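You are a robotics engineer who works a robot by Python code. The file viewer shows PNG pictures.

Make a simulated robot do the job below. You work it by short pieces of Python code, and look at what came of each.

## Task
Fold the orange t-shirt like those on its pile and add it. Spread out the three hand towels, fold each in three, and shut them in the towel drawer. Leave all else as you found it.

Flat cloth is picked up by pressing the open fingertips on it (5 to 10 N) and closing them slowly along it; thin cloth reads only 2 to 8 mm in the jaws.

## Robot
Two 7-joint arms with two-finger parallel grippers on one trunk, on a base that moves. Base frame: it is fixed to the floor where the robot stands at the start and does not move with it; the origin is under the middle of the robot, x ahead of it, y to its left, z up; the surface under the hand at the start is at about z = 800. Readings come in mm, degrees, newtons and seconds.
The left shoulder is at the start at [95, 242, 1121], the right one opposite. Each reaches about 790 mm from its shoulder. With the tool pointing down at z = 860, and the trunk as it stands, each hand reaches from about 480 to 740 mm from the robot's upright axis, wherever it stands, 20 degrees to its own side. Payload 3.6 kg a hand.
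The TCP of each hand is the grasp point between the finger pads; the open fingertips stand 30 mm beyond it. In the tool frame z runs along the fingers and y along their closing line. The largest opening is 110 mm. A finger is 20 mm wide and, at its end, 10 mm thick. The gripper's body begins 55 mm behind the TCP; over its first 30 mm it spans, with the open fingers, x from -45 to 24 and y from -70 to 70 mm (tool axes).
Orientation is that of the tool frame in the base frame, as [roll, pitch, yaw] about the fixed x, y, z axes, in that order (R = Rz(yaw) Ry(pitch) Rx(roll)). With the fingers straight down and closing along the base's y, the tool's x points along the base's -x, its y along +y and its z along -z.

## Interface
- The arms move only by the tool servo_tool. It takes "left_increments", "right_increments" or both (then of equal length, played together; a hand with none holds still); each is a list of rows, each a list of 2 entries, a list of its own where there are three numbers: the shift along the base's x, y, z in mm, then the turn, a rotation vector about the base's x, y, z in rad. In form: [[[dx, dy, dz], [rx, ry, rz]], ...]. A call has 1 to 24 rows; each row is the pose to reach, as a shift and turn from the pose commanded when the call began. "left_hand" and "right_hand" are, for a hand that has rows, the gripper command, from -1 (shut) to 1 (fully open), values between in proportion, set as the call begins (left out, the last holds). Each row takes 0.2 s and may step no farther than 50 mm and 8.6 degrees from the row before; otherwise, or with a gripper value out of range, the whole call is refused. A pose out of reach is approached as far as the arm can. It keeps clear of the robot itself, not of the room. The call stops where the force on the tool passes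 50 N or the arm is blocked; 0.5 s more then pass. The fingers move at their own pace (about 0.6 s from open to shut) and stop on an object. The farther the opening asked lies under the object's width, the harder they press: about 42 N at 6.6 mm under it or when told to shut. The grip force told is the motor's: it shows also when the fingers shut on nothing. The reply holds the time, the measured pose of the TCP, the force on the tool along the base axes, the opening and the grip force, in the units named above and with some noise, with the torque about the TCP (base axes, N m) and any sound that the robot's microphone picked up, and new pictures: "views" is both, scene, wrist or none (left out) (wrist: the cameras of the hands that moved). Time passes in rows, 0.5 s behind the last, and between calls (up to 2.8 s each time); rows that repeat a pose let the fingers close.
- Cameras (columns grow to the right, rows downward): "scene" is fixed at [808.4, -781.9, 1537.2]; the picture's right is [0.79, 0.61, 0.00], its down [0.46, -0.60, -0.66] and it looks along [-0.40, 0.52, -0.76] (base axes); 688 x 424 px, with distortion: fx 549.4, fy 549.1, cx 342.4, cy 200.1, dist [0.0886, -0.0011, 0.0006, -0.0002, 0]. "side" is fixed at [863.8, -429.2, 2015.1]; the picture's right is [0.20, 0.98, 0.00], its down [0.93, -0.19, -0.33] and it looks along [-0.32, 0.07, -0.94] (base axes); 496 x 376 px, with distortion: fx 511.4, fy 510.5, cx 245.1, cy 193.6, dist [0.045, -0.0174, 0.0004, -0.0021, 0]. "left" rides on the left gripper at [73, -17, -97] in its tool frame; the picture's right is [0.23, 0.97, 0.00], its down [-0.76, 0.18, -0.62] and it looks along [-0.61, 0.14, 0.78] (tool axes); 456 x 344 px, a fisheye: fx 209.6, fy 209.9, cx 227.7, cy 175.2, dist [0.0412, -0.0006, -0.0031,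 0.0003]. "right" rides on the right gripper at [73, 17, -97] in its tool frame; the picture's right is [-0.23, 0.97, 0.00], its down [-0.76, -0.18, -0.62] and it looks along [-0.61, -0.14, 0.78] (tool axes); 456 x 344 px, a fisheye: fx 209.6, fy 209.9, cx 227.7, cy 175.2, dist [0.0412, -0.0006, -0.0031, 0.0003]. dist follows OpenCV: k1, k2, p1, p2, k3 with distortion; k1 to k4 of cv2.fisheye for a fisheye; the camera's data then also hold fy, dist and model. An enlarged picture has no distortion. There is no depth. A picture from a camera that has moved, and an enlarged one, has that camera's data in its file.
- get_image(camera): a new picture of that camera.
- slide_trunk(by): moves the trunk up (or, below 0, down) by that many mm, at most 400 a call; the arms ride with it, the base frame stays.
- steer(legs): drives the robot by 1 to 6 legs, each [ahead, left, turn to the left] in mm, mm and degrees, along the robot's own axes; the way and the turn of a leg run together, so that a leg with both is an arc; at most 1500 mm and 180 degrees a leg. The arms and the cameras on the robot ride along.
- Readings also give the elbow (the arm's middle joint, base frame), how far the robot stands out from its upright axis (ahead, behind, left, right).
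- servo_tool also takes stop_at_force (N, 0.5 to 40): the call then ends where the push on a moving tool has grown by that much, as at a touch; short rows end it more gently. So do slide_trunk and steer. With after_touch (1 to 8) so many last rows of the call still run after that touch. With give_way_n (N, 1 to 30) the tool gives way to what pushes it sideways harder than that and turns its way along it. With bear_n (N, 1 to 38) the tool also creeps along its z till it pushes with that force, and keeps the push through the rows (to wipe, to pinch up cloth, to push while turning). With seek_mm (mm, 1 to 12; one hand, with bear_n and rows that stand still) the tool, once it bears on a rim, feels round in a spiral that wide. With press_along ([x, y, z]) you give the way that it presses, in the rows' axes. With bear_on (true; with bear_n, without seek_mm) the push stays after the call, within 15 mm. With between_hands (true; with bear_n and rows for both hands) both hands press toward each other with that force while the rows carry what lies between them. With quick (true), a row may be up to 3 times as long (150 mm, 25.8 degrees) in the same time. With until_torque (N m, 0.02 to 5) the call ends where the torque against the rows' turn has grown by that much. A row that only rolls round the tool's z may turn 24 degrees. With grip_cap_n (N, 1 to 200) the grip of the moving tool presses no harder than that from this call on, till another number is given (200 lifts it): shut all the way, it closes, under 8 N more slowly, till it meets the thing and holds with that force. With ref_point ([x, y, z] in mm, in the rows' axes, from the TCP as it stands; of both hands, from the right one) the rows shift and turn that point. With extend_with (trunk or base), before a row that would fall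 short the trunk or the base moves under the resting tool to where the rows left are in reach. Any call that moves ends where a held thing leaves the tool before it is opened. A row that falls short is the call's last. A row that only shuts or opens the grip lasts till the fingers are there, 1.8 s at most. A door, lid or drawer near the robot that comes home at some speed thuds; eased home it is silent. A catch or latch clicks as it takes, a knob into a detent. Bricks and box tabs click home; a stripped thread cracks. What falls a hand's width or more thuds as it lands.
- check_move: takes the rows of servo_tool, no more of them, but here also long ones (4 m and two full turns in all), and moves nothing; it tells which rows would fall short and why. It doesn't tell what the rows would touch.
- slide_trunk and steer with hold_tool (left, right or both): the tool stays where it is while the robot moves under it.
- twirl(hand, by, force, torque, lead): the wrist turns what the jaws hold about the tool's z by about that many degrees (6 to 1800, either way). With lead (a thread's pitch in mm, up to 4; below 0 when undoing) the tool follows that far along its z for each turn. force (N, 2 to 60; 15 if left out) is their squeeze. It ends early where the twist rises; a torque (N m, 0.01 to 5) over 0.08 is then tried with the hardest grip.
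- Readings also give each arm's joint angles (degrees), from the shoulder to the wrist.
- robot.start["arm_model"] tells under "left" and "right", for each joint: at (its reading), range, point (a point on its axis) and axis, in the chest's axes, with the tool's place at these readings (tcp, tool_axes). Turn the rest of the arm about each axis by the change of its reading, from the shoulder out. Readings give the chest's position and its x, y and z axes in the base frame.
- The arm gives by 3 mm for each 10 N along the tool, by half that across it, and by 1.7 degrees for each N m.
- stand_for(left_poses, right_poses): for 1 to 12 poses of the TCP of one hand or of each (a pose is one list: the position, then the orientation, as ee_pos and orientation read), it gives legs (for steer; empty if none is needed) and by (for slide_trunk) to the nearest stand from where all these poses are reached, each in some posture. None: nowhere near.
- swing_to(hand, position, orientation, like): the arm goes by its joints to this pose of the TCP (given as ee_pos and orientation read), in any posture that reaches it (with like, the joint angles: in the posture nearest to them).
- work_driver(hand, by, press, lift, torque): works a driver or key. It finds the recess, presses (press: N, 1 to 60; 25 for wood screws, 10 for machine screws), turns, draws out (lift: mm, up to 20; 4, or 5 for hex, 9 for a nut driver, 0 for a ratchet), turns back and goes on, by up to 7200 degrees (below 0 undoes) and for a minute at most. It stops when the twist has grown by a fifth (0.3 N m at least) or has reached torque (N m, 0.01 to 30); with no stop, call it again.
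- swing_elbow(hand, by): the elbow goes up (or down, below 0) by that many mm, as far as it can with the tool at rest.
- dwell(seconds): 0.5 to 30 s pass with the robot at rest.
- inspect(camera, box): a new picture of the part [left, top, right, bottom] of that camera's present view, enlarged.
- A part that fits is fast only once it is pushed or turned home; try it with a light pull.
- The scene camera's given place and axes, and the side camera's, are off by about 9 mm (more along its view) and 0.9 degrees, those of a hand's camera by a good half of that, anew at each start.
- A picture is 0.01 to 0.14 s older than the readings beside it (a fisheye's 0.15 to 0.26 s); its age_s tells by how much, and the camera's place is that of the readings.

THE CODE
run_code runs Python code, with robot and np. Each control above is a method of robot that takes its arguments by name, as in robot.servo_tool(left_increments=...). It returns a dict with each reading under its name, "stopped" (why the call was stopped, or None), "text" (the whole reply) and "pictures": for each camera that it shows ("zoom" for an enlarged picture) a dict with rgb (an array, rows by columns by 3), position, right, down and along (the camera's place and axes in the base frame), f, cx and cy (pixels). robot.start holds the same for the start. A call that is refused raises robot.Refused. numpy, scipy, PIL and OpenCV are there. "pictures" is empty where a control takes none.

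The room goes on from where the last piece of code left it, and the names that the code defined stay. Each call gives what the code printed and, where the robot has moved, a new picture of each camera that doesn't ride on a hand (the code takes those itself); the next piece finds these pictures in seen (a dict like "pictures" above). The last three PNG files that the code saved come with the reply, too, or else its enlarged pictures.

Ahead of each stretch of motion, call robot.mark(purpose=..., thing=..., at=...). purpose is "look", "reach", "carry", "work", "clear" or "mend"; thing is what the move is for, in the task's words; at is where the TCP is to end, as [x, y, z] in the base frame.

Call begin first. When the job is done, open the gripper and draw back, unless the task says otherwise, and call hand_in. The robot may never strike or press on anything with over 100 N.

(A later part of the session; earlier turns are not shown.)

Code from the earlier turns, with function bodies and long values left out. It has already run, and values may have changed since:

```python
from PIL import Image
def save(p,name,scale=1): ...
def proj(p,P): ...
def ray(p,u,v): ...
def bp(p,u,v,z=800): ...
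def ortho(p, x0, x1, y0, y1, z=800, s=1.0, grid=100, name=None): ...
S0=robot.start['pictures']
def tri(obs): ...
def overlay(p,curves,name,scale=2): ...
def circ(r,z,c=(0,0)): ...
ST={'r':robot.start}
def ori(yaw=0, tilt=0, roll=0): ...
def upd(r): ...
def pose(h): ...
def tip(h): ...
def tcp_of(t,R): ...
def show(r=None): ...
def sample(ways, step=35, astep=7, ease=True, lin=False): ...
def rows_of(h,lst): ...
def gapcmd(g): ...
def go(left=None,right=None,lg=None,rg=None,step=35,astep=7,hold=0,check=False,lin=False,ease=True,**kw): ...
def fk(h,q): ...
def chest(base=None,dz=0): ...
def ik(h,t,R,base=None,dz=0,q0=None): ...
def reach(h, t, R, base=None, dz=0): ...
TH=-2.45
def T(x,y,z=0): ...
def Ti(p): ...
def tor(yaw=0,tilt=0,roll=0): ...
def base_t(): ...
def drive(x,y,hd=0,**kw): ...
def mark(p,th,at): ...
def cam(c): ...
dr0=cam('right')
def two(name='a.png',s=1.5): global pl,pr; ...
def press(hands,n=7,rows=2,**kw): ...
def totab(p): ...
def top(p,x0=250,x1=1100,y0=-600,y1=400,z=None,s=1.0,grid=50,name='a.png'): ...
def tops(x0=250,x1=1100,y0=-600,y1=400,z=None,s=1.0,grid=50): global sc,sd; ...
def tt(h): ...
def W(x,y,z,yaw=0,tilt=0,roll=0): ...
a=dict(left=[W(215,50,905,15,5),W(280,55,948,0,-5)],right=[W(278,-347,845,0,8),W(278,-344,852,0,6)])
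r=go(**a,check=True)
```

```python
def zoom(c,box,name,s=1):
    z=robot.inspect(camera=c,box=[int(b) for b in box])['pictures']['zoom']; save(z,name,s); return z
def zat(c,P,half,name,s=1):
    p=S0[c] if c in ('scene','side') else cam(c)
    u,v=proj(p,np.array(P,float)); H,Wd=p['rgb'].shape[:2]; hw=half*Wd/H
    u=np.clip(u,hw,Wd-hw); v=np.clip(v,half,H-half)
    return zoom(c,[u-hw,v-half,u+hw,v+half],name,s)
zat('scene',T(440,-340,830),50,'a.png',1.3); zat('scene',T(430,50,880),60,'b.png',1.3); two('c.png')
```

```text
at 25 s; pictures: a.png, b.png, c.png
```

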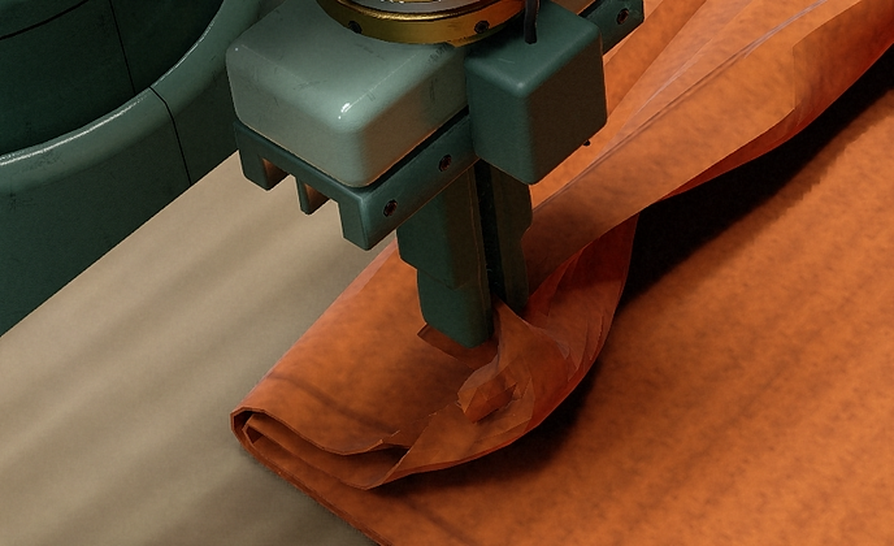

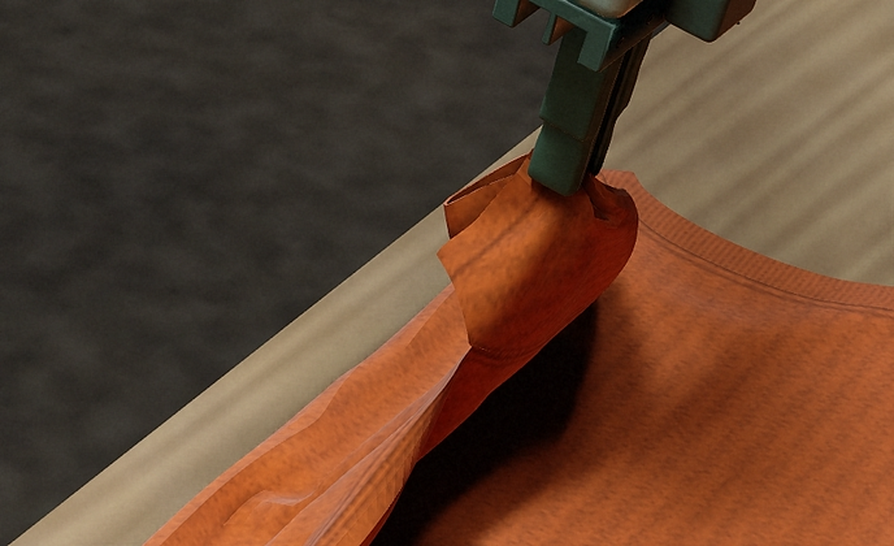

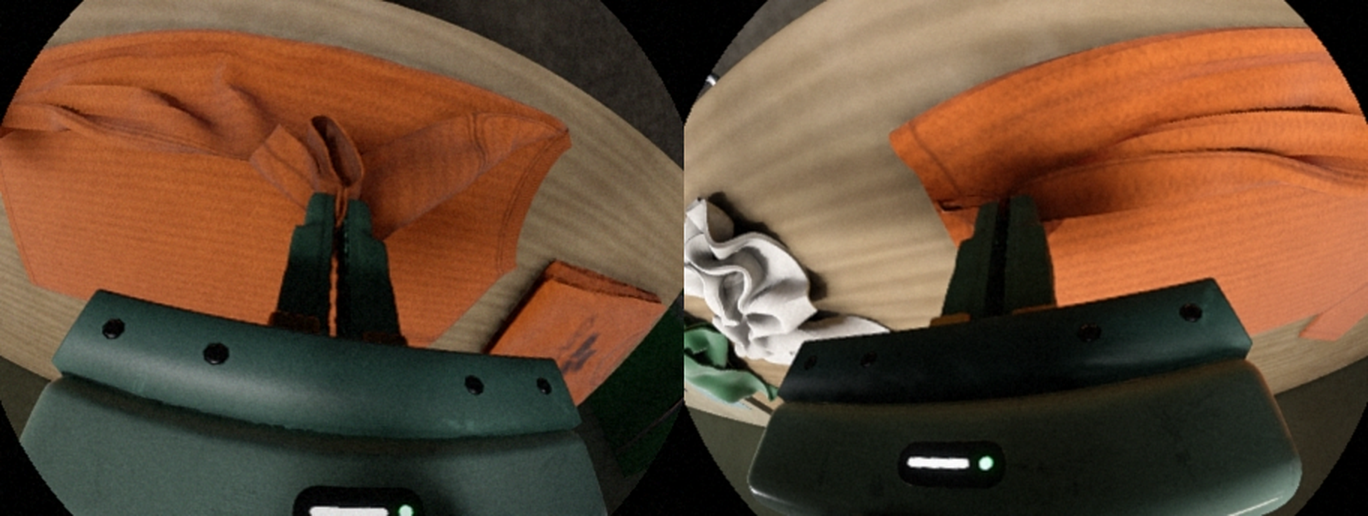

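```python
def B(x,y,hd=0): q=T(x,y); return [q[0],q[1],hd+TH]
for b in [(100,-170,0),(110,-100,0),(110,-50,0),(110,-120,10),(110,-170,15),(110,-100,15),(110,-170,25)]:
    out=[]
    for tl in (-30,-45,-60):
        out.append((tl,ik('right',*W(478,-340,825,0,tl),base=B(*b))[0],ik('left',*W(548,65,825,-15,tl),base=B(*b))[0]))
    print(b,out)
```

```text
(100, -170, 0) [(-30, 1.9, 0.0), (-45, 30.6, 6.0), (-60, 70.1, 52.2)]
(110, -100, 0) [(-30, 0.0, 0.0), (-45, 1.8, 8.5), (-60, 51.2, 55.4)]
(110, -50, 0) [(-30, 0.0, 0.0), (-45, 0.0, 10.8), (-60, 45.3, 57.7)]
(110, -120, 10) [(-30, 0.0, 0.0), (-45, 0.0, 15.3), (-60, 34.8, 62.1)]
(110, -170, 15) [(-30, 0.0, 0.0), (-45, 0.0, 15.6), (-60, 32.4, 56.7)]
(110, -100, 15) [(-30, 0.0, 0.0), (-45, 0.0, 18.4), (-60, 23.1, 59.6)]
(110, -170, 25) [(-30, 0.0, 0.0), (-45, 0.0, 17.7), (-60, 13.3, 64.7)]
at 25 s; pictures: none, as the robot has not moved
```

```python
im=np.clip((dr0['rgb']/255.)**0.55*255,0,255).astype(np.uint8); Image.fromarray(im).resize((1140,860),Image.LANCZOS).save('a.png')
im=np.clip((S0['right']['rgb']/255.)**0.55*255,0,255).astype(np.uint8); Image.fromarray(im).resize((1140,860),Image.LANCZOS).save('b.png')
zs=robot.inspect(camera='side',box=[180,0,440,200])['pictures']['zoom']
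b=ST['r']['robot x, y, heading']
def cur(x,z): return [T(base_t()[0]+x,base_t()[1]+y,z) for y in (-100,0,100)]
zc=robot.inspect(camera='scene',box=[100,0,400,260])['pictures']['zoom']
overlay(zc,[cur(150,800),cur(200,800),cur(150,760)],'c.png',1.5)
print(Ti(tri([(cam('side'),277,65.5),(cam('scene'),254,99)])[0])-np.r_[base_t()[:2],0])
```

```text
[179.20460927 -12.65100857 829.1       ]
at 25 s; pictures: a.png, b.png, c.png
```

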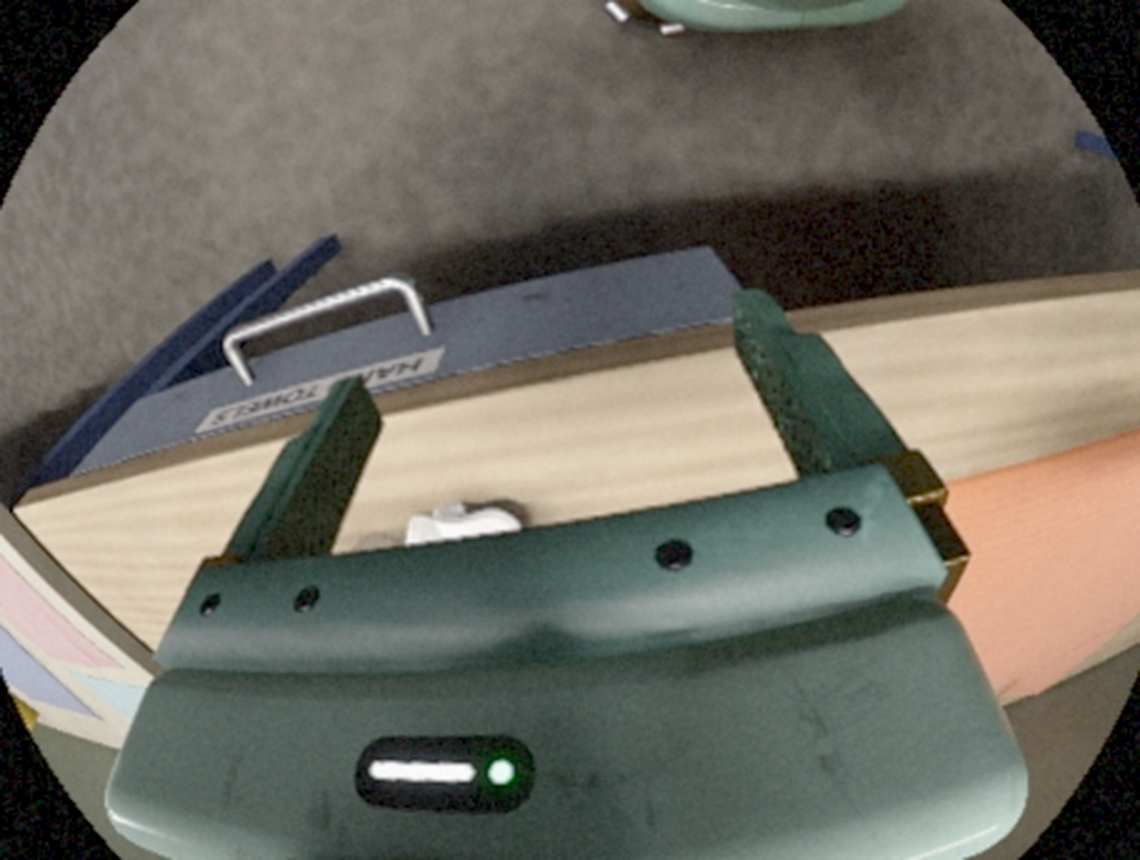

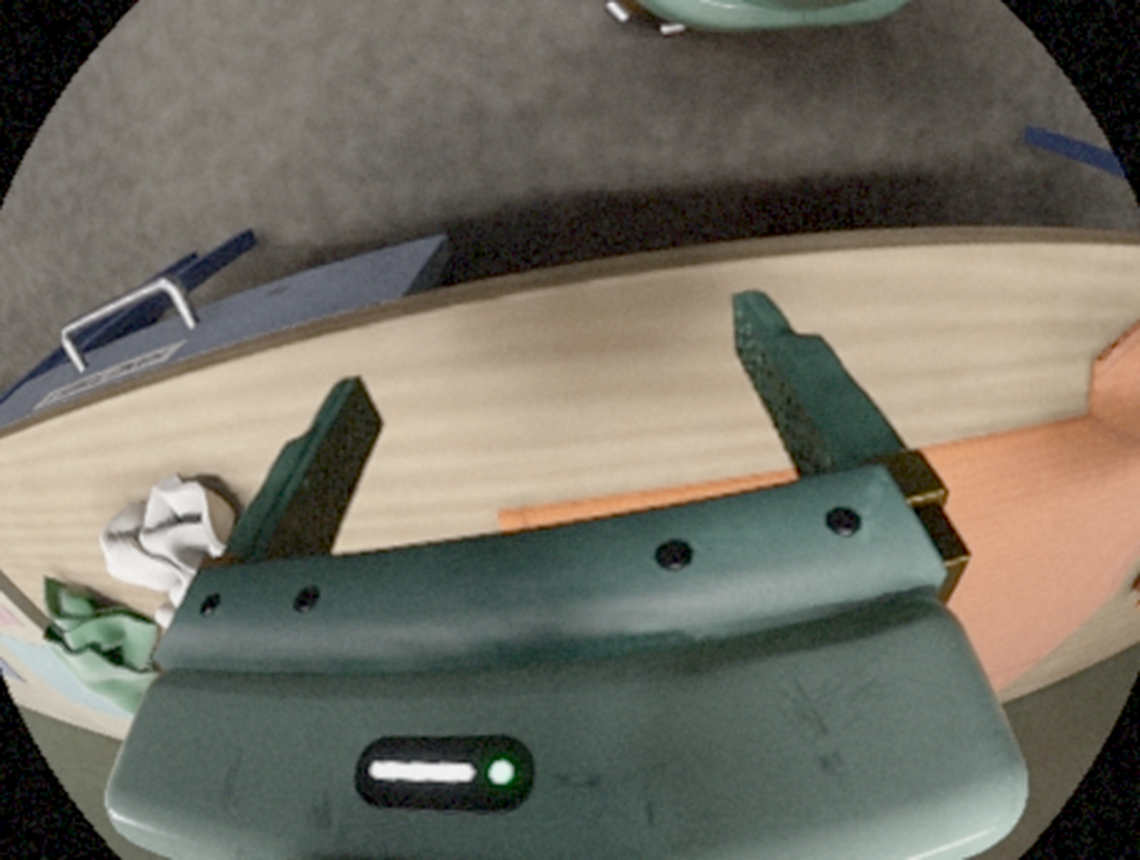

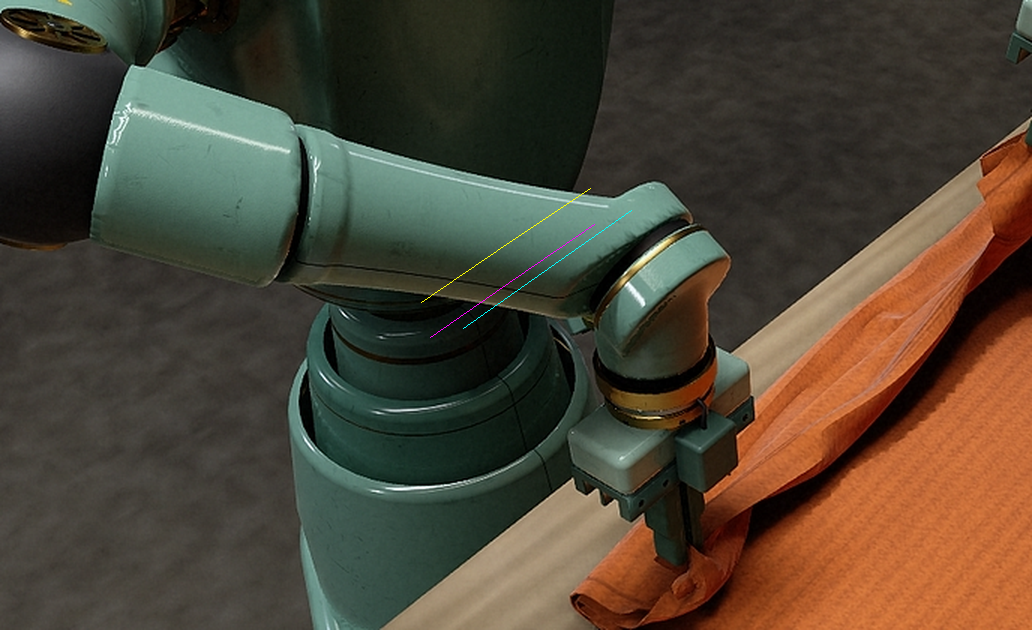

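```python
drive(102,-95,0,hold_tool='both'); show()
a=dict(left=[W(520,60,900,-8,-25),W(548,65,835,-15,-40)],right=[W(472,-343,845,0,-20),W(478,-340,826,0,-42)])
r=go(**a,check=True)
```

```text
drive -> [106.5 -93.3  -0. ] None
t 28.8 stopped None base [102.4, -97.8, -2.5] chest [174.6, -102.3, 1126.6]
  left tip [469.6  32.6 947.4] ori [179.9, -5.1, 177.6] F [0.1, -0.3, -0.1] gap 4.1 42.1 q [120, 43, -101, 130, 138, -100, 116] elb [452, 317, 1197]
  right tip [ 450.6 -366.   851.5] ori [180.0, 5.9, 177.5] F [-0.1, -0.7, 0.0] gap 4.4 13.1 q [-45, 122, 39, 142, 97, -73, 102] elb [336, -605, 1203]
8 rows: every row is in reach
at 29 s; pictures: scene, side
```

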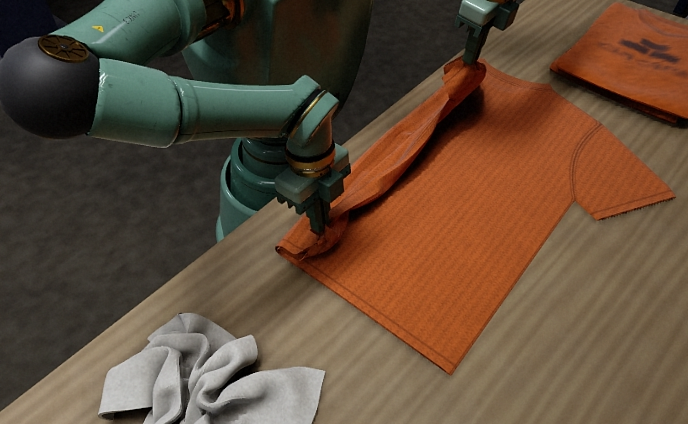

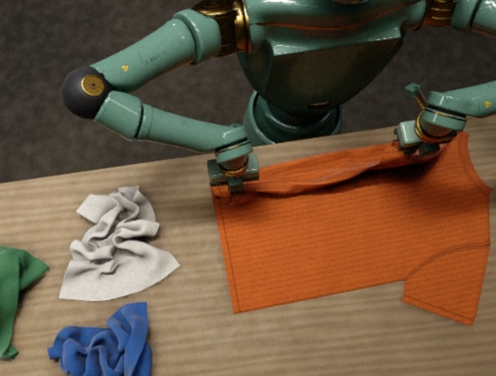

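```python
for tl in (-60,-55,-50,-45):
    a=dict(left=[W(500,58,900,-6,-30),W(515,62,842,-12,tl+5)],right=[W(452,-343,850,0,-25),W(440,-340,834,0,tl)])
    r=go(**a,check=True)
    if 'every row' in r['text']: break
mark('work','orange t-shirt',T(515,62,860))
go(**a,step=25,astep=6); show(); tops(x1=900); two()
```

```text
11 rows: left hand would fall short: row 8, 9, 10, 11 (row 8: joint 5 at its end (1 is at the shoulder); short by 14.0 mm and 6.0 degrees; the last pose is in reach with the trunk moved by -50.0 mm; with extend_with the robot looks for a place from which the rows are in reach)
right hand would fall short: row 9, 10, 11 (row 9: joint 1, 5 at its end (1 is at the shoulder); short by 2.0 mm and 3.0 degrees; the last pose is in reach with the trunk moved by -50.0 mm; with extend_with the robot looks for a place from which the rows are in reach)
10 rows: left hand would fall short: row 8, 9, 10 (row 8: joint 5 at its end (1 is at the shoulder); short by 14.0 mm and 5.0 degrees; the last pose is in reach with the trunk moved by -50.0 mm; with extend_with the robot looks for a place from which the rows are in reach)
right hand would fall short: row 9, 10 (row 9: joint 1, 5 at its end (1 is at the shoulder); short by 4.0 mm and 4.0 degrees; the last pose is in reach with the trunk moved by -50.0 mm; with extend_with the robot looks for a place from which the rows are in reach)
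9 rows: left hand would fall short: row 8, 9 (row 8: joint 5 at its end (1 is at the shoulder); short by 14.0 mm and 4.0 degrees; another posture of the arm reaches the last pose; with extend_with the robot looks for a place from which the rows are in reach)
9 rows: every row is in reach
t 32.2 stopped None base [102.3, -97.9, -2.5] chest [175.1, -102.0, 1126.4]
  left tip [518.5  40.6 841.7] ori [179.9, -39.7, 165.9] F [0.3, 0.2, 0.5] gap 4.1 42.1 q [102, 25, -110, 85, 161, -121, 86] elb [504, 233, 1111]
  right tip [ 425.3 -358.2  833.9] ori [179.9, -45.0, 177.6] F [-1.0, 1.6, 0.7] gap 4.4 12.7 q [-61, 143, 40, 103, 163, -96, 69] elb [430, -528, 1176]
at 32 s; pictures: scene, side, b.png, c.png, a.png
```

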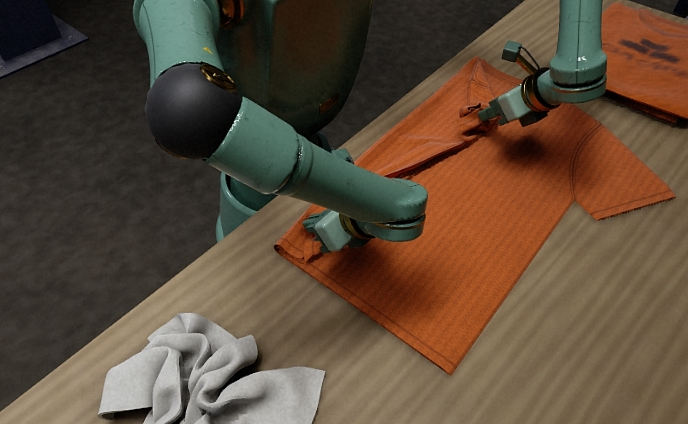

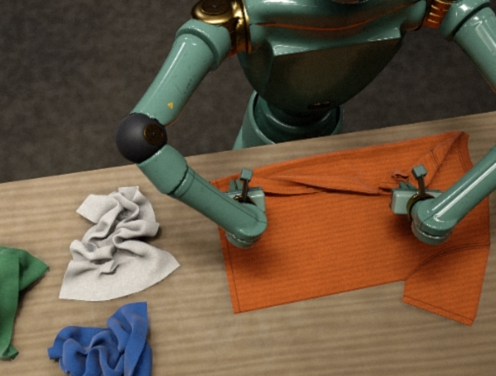

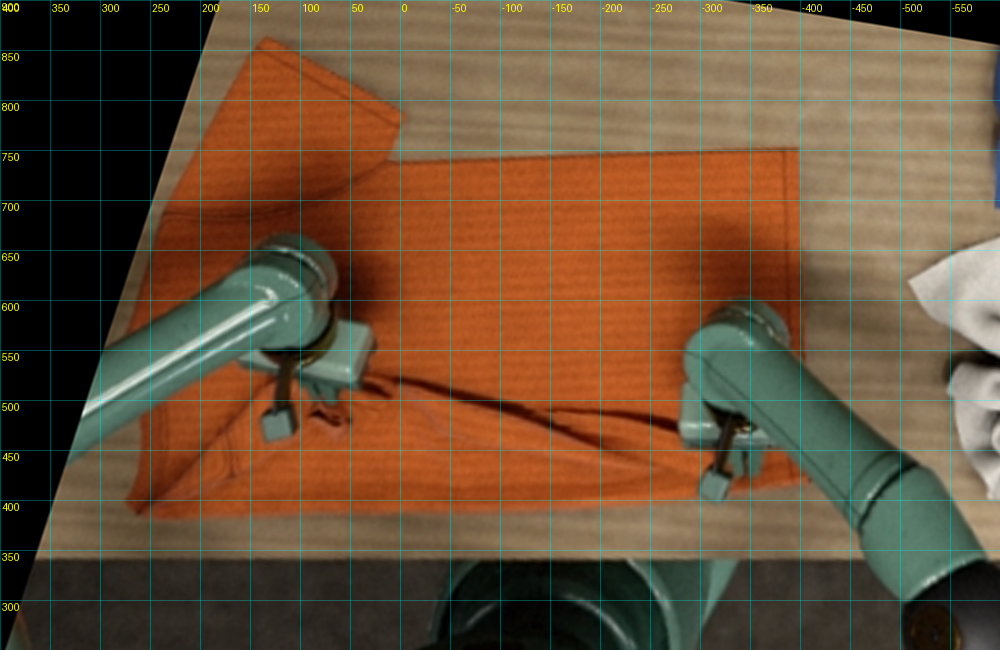

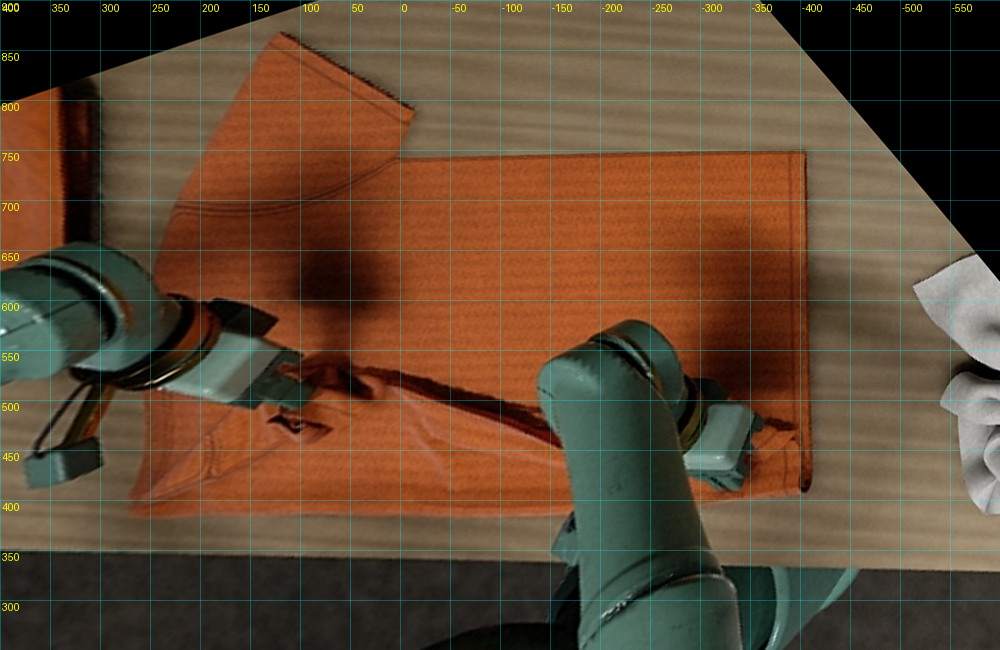

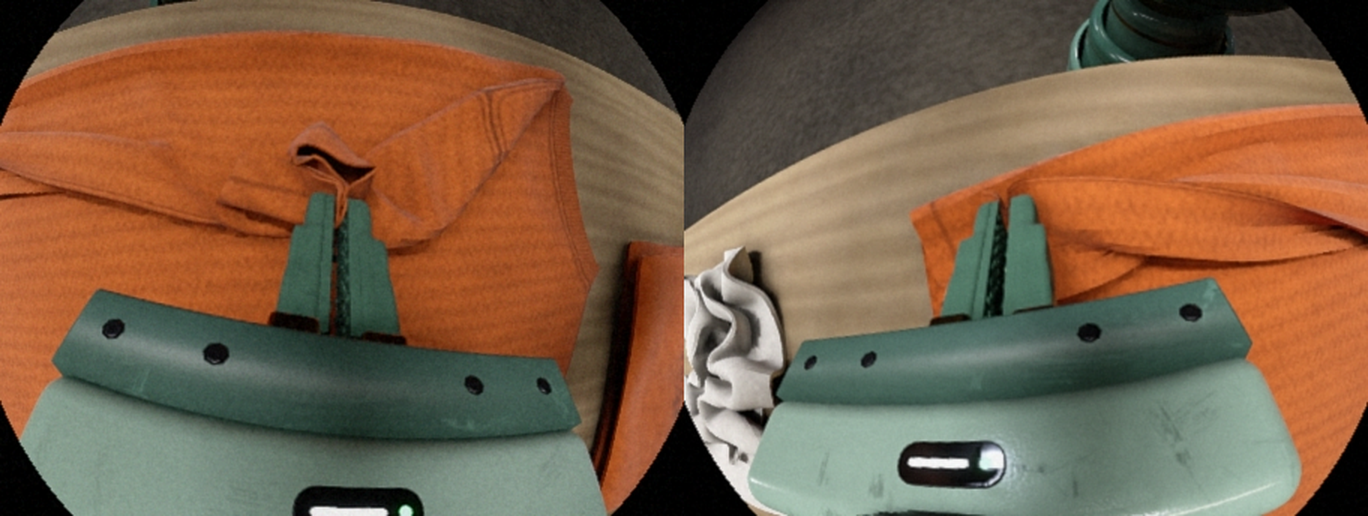

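```python
mark('mend','orange t-shirt',T(290,65,960))
a=dict(left=[W(470,64,910,-6,-36),W(400,66,950,0,-32)],right=[W(425,-340,848,0,-40),W(410,-340,858,0,-36)])
r=go(**a,check=True)
if 'every row' in r['text']:
    go(**a,step=30); drive(0,-93,0); show(); tops(x1=900); two()
```

```text
6 rows: every row is in reach
drive -> [ -4.  -96.6  -0. ] None
t 35.5 stopped None base [-8.1, -96.3, -2.5] chest [69.8, -97.0, 1126.9]
  left tip [297.1  53.5 949. ] ori [-179.9, -32.6, 177.1] F [0.5, -0.2, -0.5] gap 4.1 42.0 q [118, 43, -106, 125, 162, -105, 108] elb [346, 325, 1185]
  right tip [ 290.1 -352.3  857.4] ori [-179.6, -36.1, 177.2] F [-0.4, 1.2, 0.9] gap 4.4 12.7 q [-52, 136, 39, 120, 151, -87, 76] elb [289, -552, 1208]
at 36 s; pictures: scene, side, b.png, c.png, a.png
```

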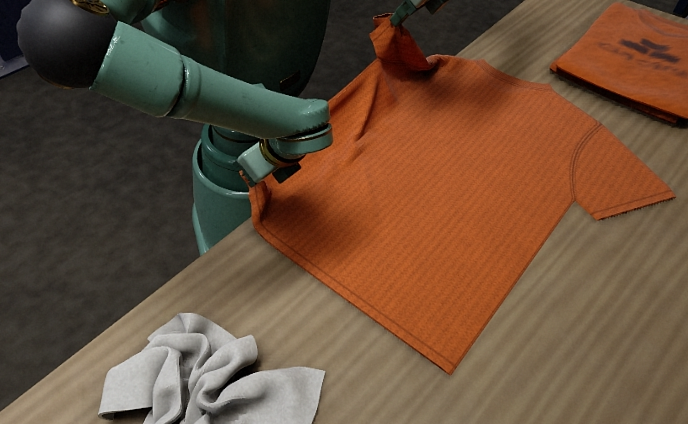

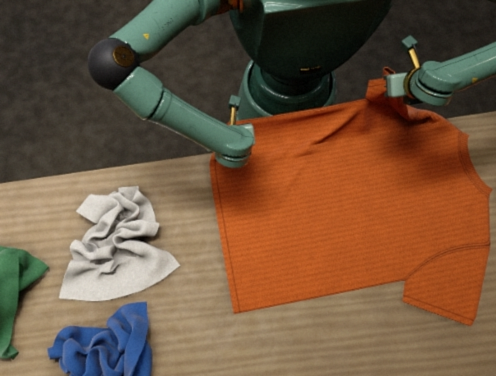

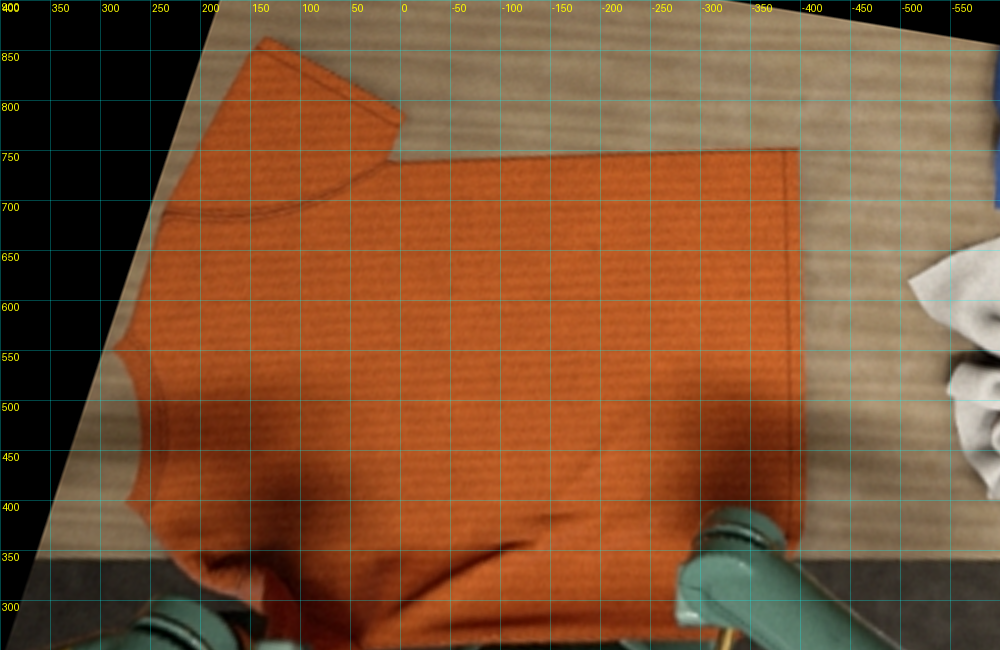

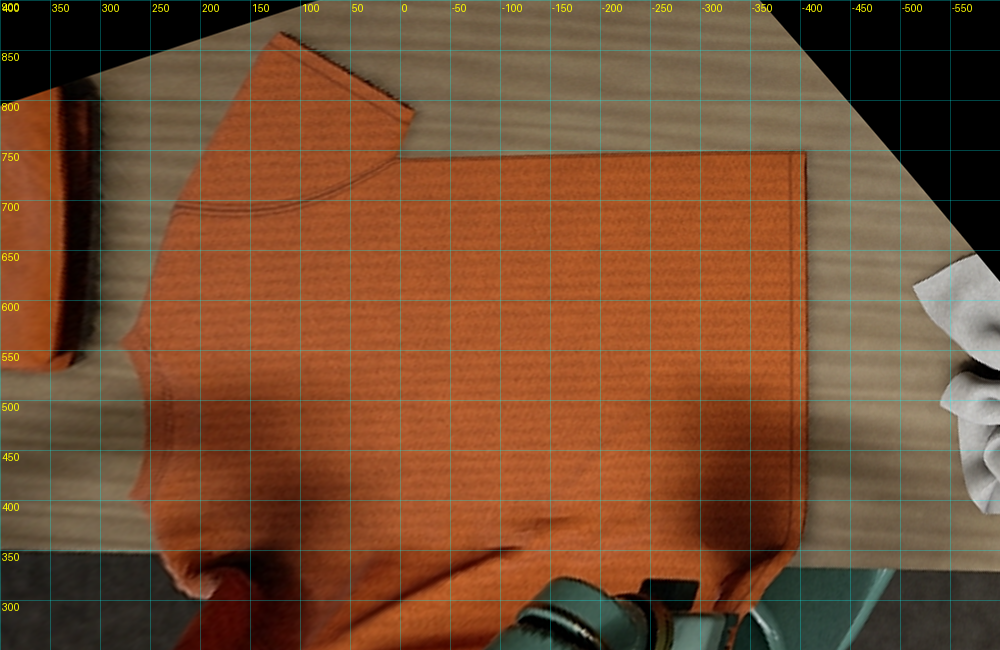

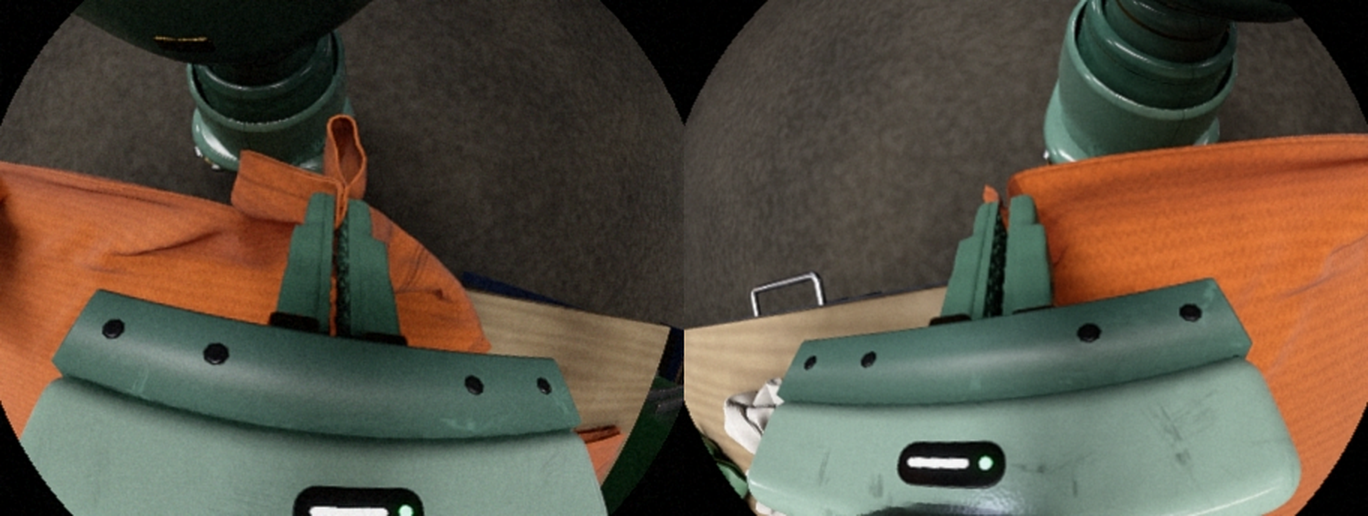

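```python
mark('work','orange t-shirt',T(400,62,935))
a=dict(left=[W(312,62,915,0,-38)],right=[W(308,-340,847,0,-40)])
r=go(**a,check=True)
if 'every row' in r['text']:
    go(**a,step=20); drive(82,-95,0); show(); tops(x1=900); two()
```

```text
2 rows: every row is in reach
drive -> [ 79.2 -94.2  -0.2] None
t 39.3 stopped None base [75.1, -97.5, -2.7] chest [151.6, -99.1, 1127.4]
  left tip [396.6  46.7 915.7] ori [-179.7, -37.8, 177.2] F [0.2, 0.0, -0.1] gap 4.1 42.5 q [112, 40, -108, 117, 162, -106, 104] elb [445, 309, 1159]
  right tip [ 375.7 -355.2  848. ] ori [179.9, -39.9, 177.5] F [-0.7, 2.1, 1.0] gap 4.4 13.2 q [-55, 138, 39, 115, 155, -89, 73] elb [385, -546, 1197]
at 40 s; pictures: scene, side, b.png, c.png, a.png
```

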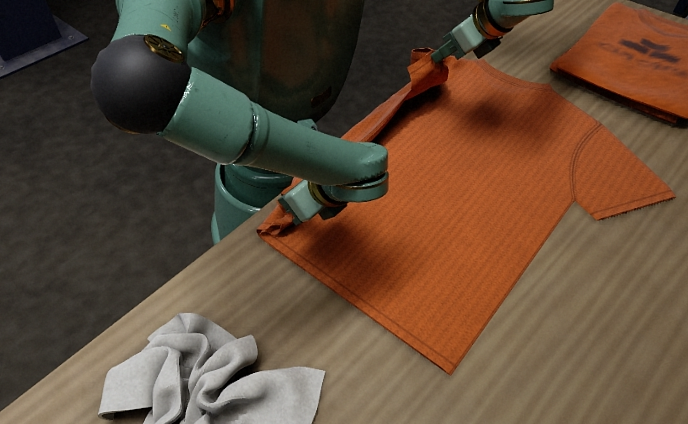

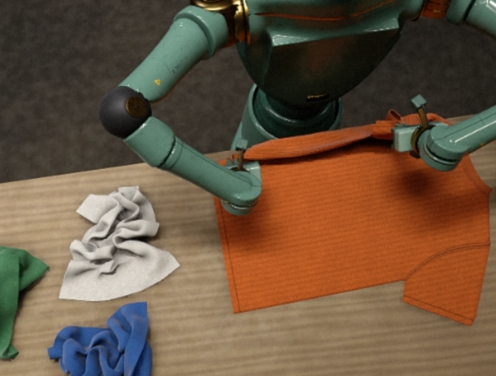

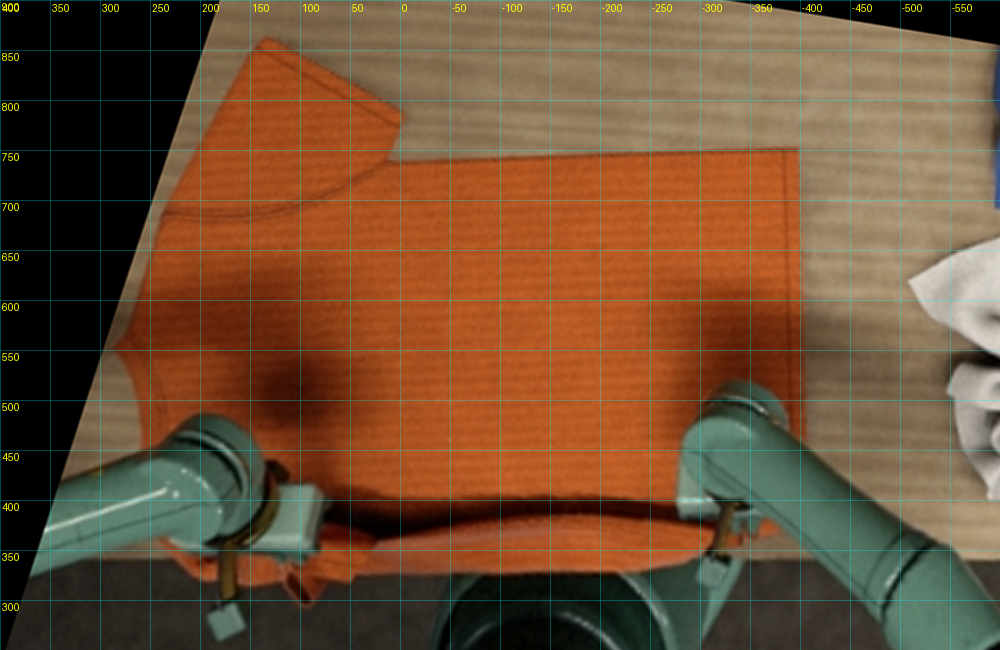

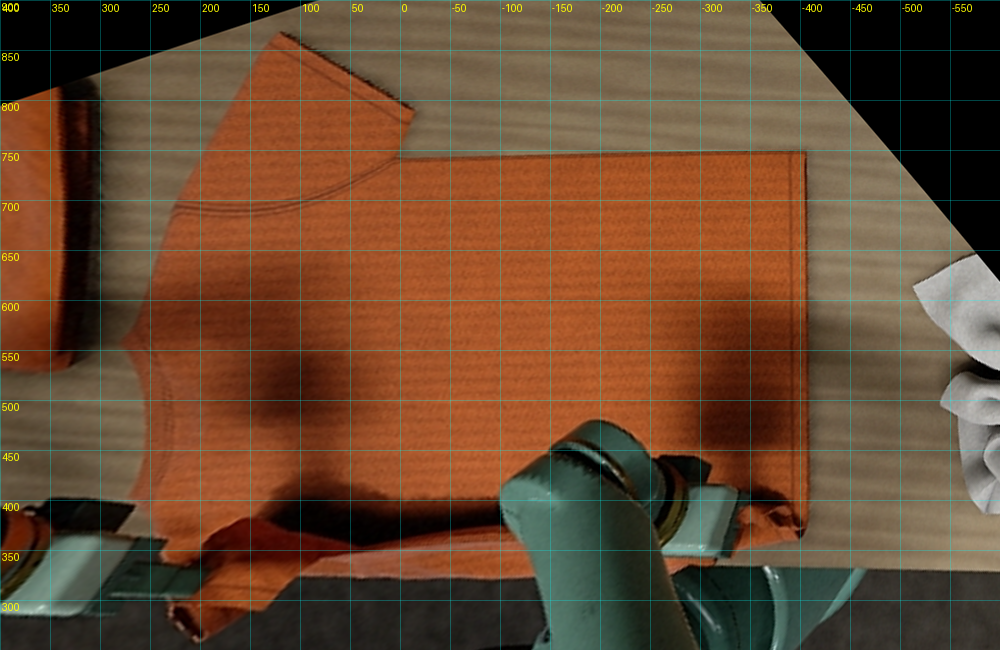

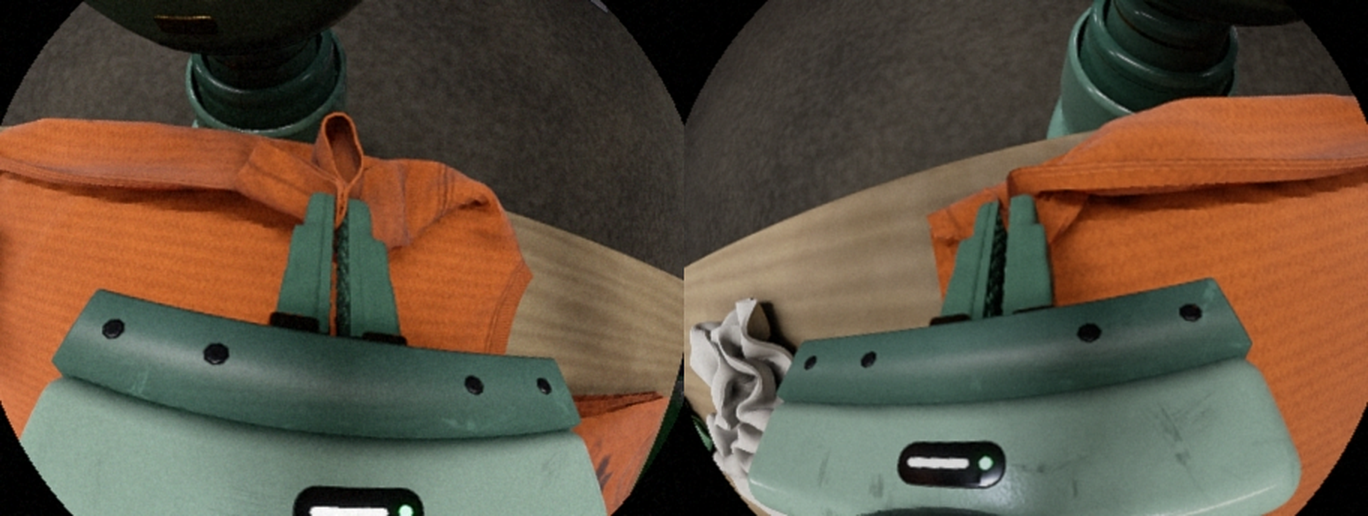

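```python
mark('work','orange t-shirt',T(470,70,885))
a=dict(left=[W(440,67,900,-4,-39),W(472,72,868,-8,-40)],right=[W(400,-343,842,0,-42),W(410,-346,834,0,-43)])
r=go(**a,check=True)
if 'every row' in r['text']:
    go(**a,step=20); show(); tops(x1=900); two()
```

```text
4 rows: every row is in reach
t 42.7 stopped None base [74.9, -97.4, -2.7] chest [151.8, -98.9, 1127.8]
  left tip [474.5  51.8 867.3] ori [-179.7, -40.0, 169.5] F [-0.2, -0.1, -0.1] gap 4.1 42.6 q [100, 32, -103, 93, 163, -124, 96] elb [469, 267, 1109]
  right tip [ 395.1 -362.9  833.5] ori [180.0, -43.1, 177.7] F [-1.1, 1.7, 1.6] gap 4.4 12.9 q [-60, 141, 39, 106, 159, -93, 69] elb [399, -534, 1183]
at 43 s; pictures: scene, side, b.png, c.png, a.png
```

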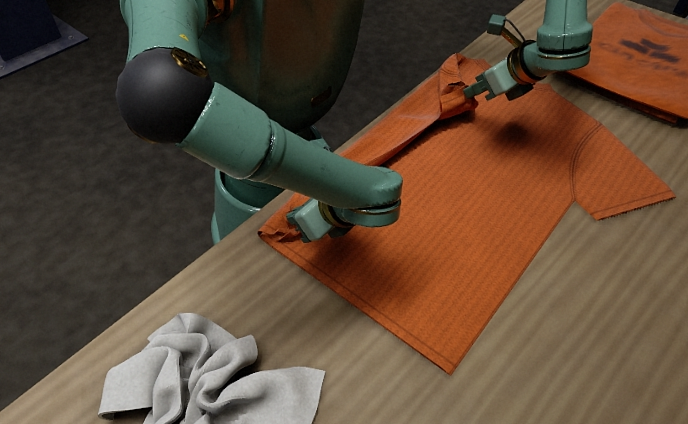

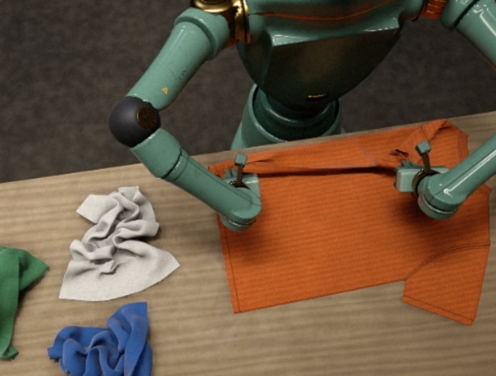

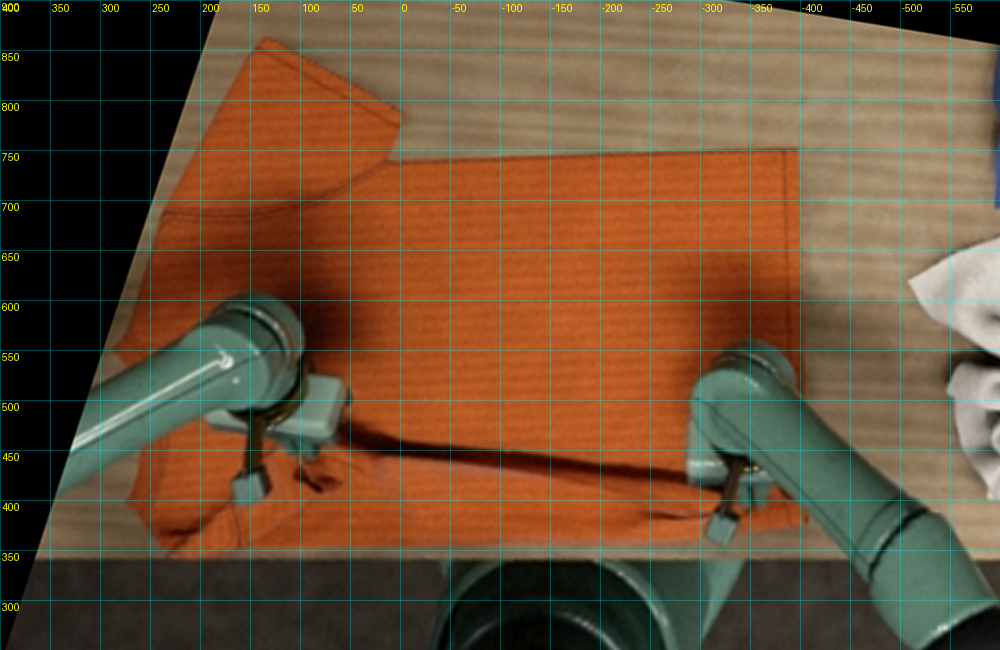

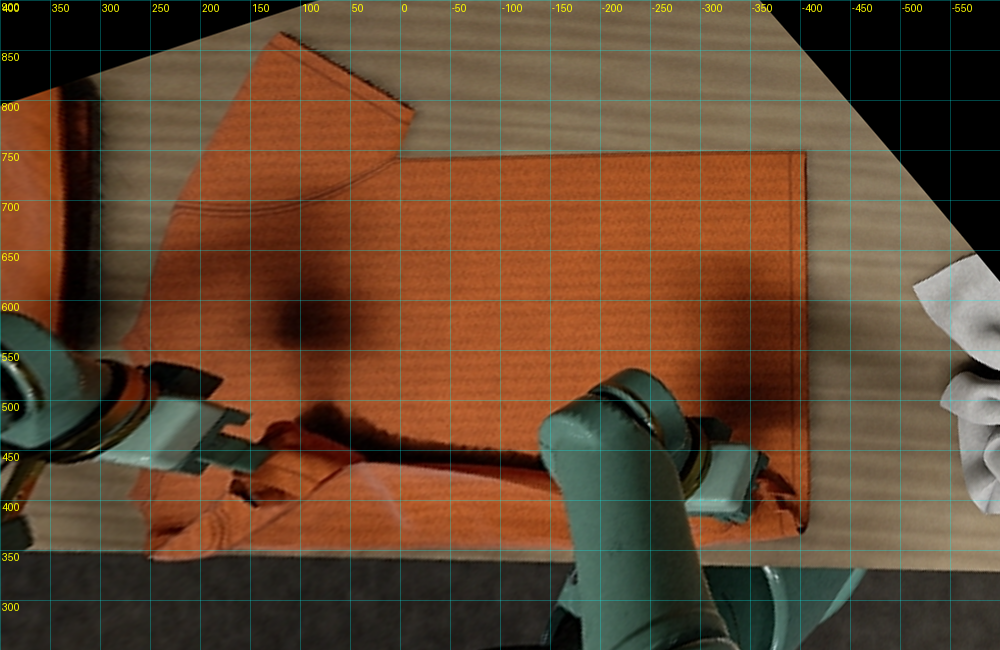

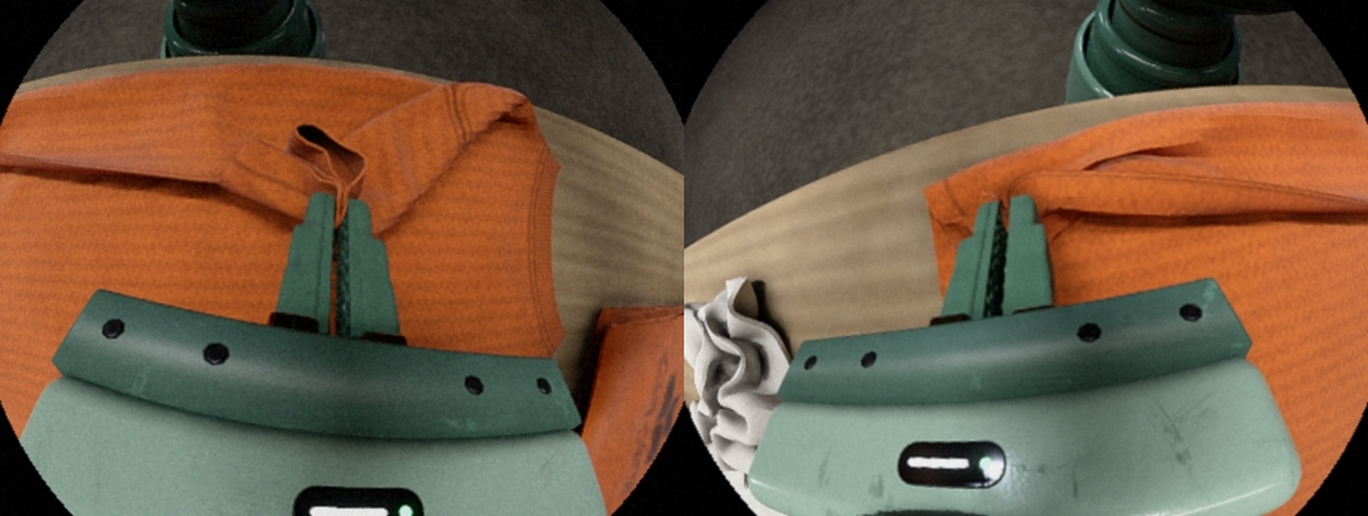

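```python
a=dict(left=[W(500,80,842,-12,-38)],right=[W(418,-347,828,0,-43)])
r=go(**a,check=True)
if 'every row' in r['text']:
    go(**a,step=15)
    mark('clear','orange t-shirt',T(550,85,880))
    a=dict(left=[W(503,81,842,-12,-37),W(545,88,860,-10,-28)],right=[W(421,-348,828,0,-42),W(465,-352,848,0,-28)])
    r=go(**a,check=True)
    go(**a,step=10,lg=50,rg=50); show(); tops(x1=900); two()
```

```text
2 rows: every row is in reach
4 rows: every row is in reach
t 46.1 stopped None base [74.9, -97.4, -2.7] chest [151.8, -99.1, 1127.8]
  left tip [548.6  64.8 859.6] ori [-179.9, -28.3, 167.6] F [-0.1, -0.5, -0.3] gap 49.9 0.0 q [99, 31, -99, 85, 152, -124, 88] elb [470, 264, 1107]
  right tip [ 449.4 -371.9  847.8] ori [179.9, -27.9, 177.2] F [-0.6, 1.1, 0.4] gap 49.9 0.0 q [-53, 138, 40, 108, 149, -86, 69] elb [382, -545, 1207]
at 46 s; pictures: scene, side, b.png, c.png, a.png
```

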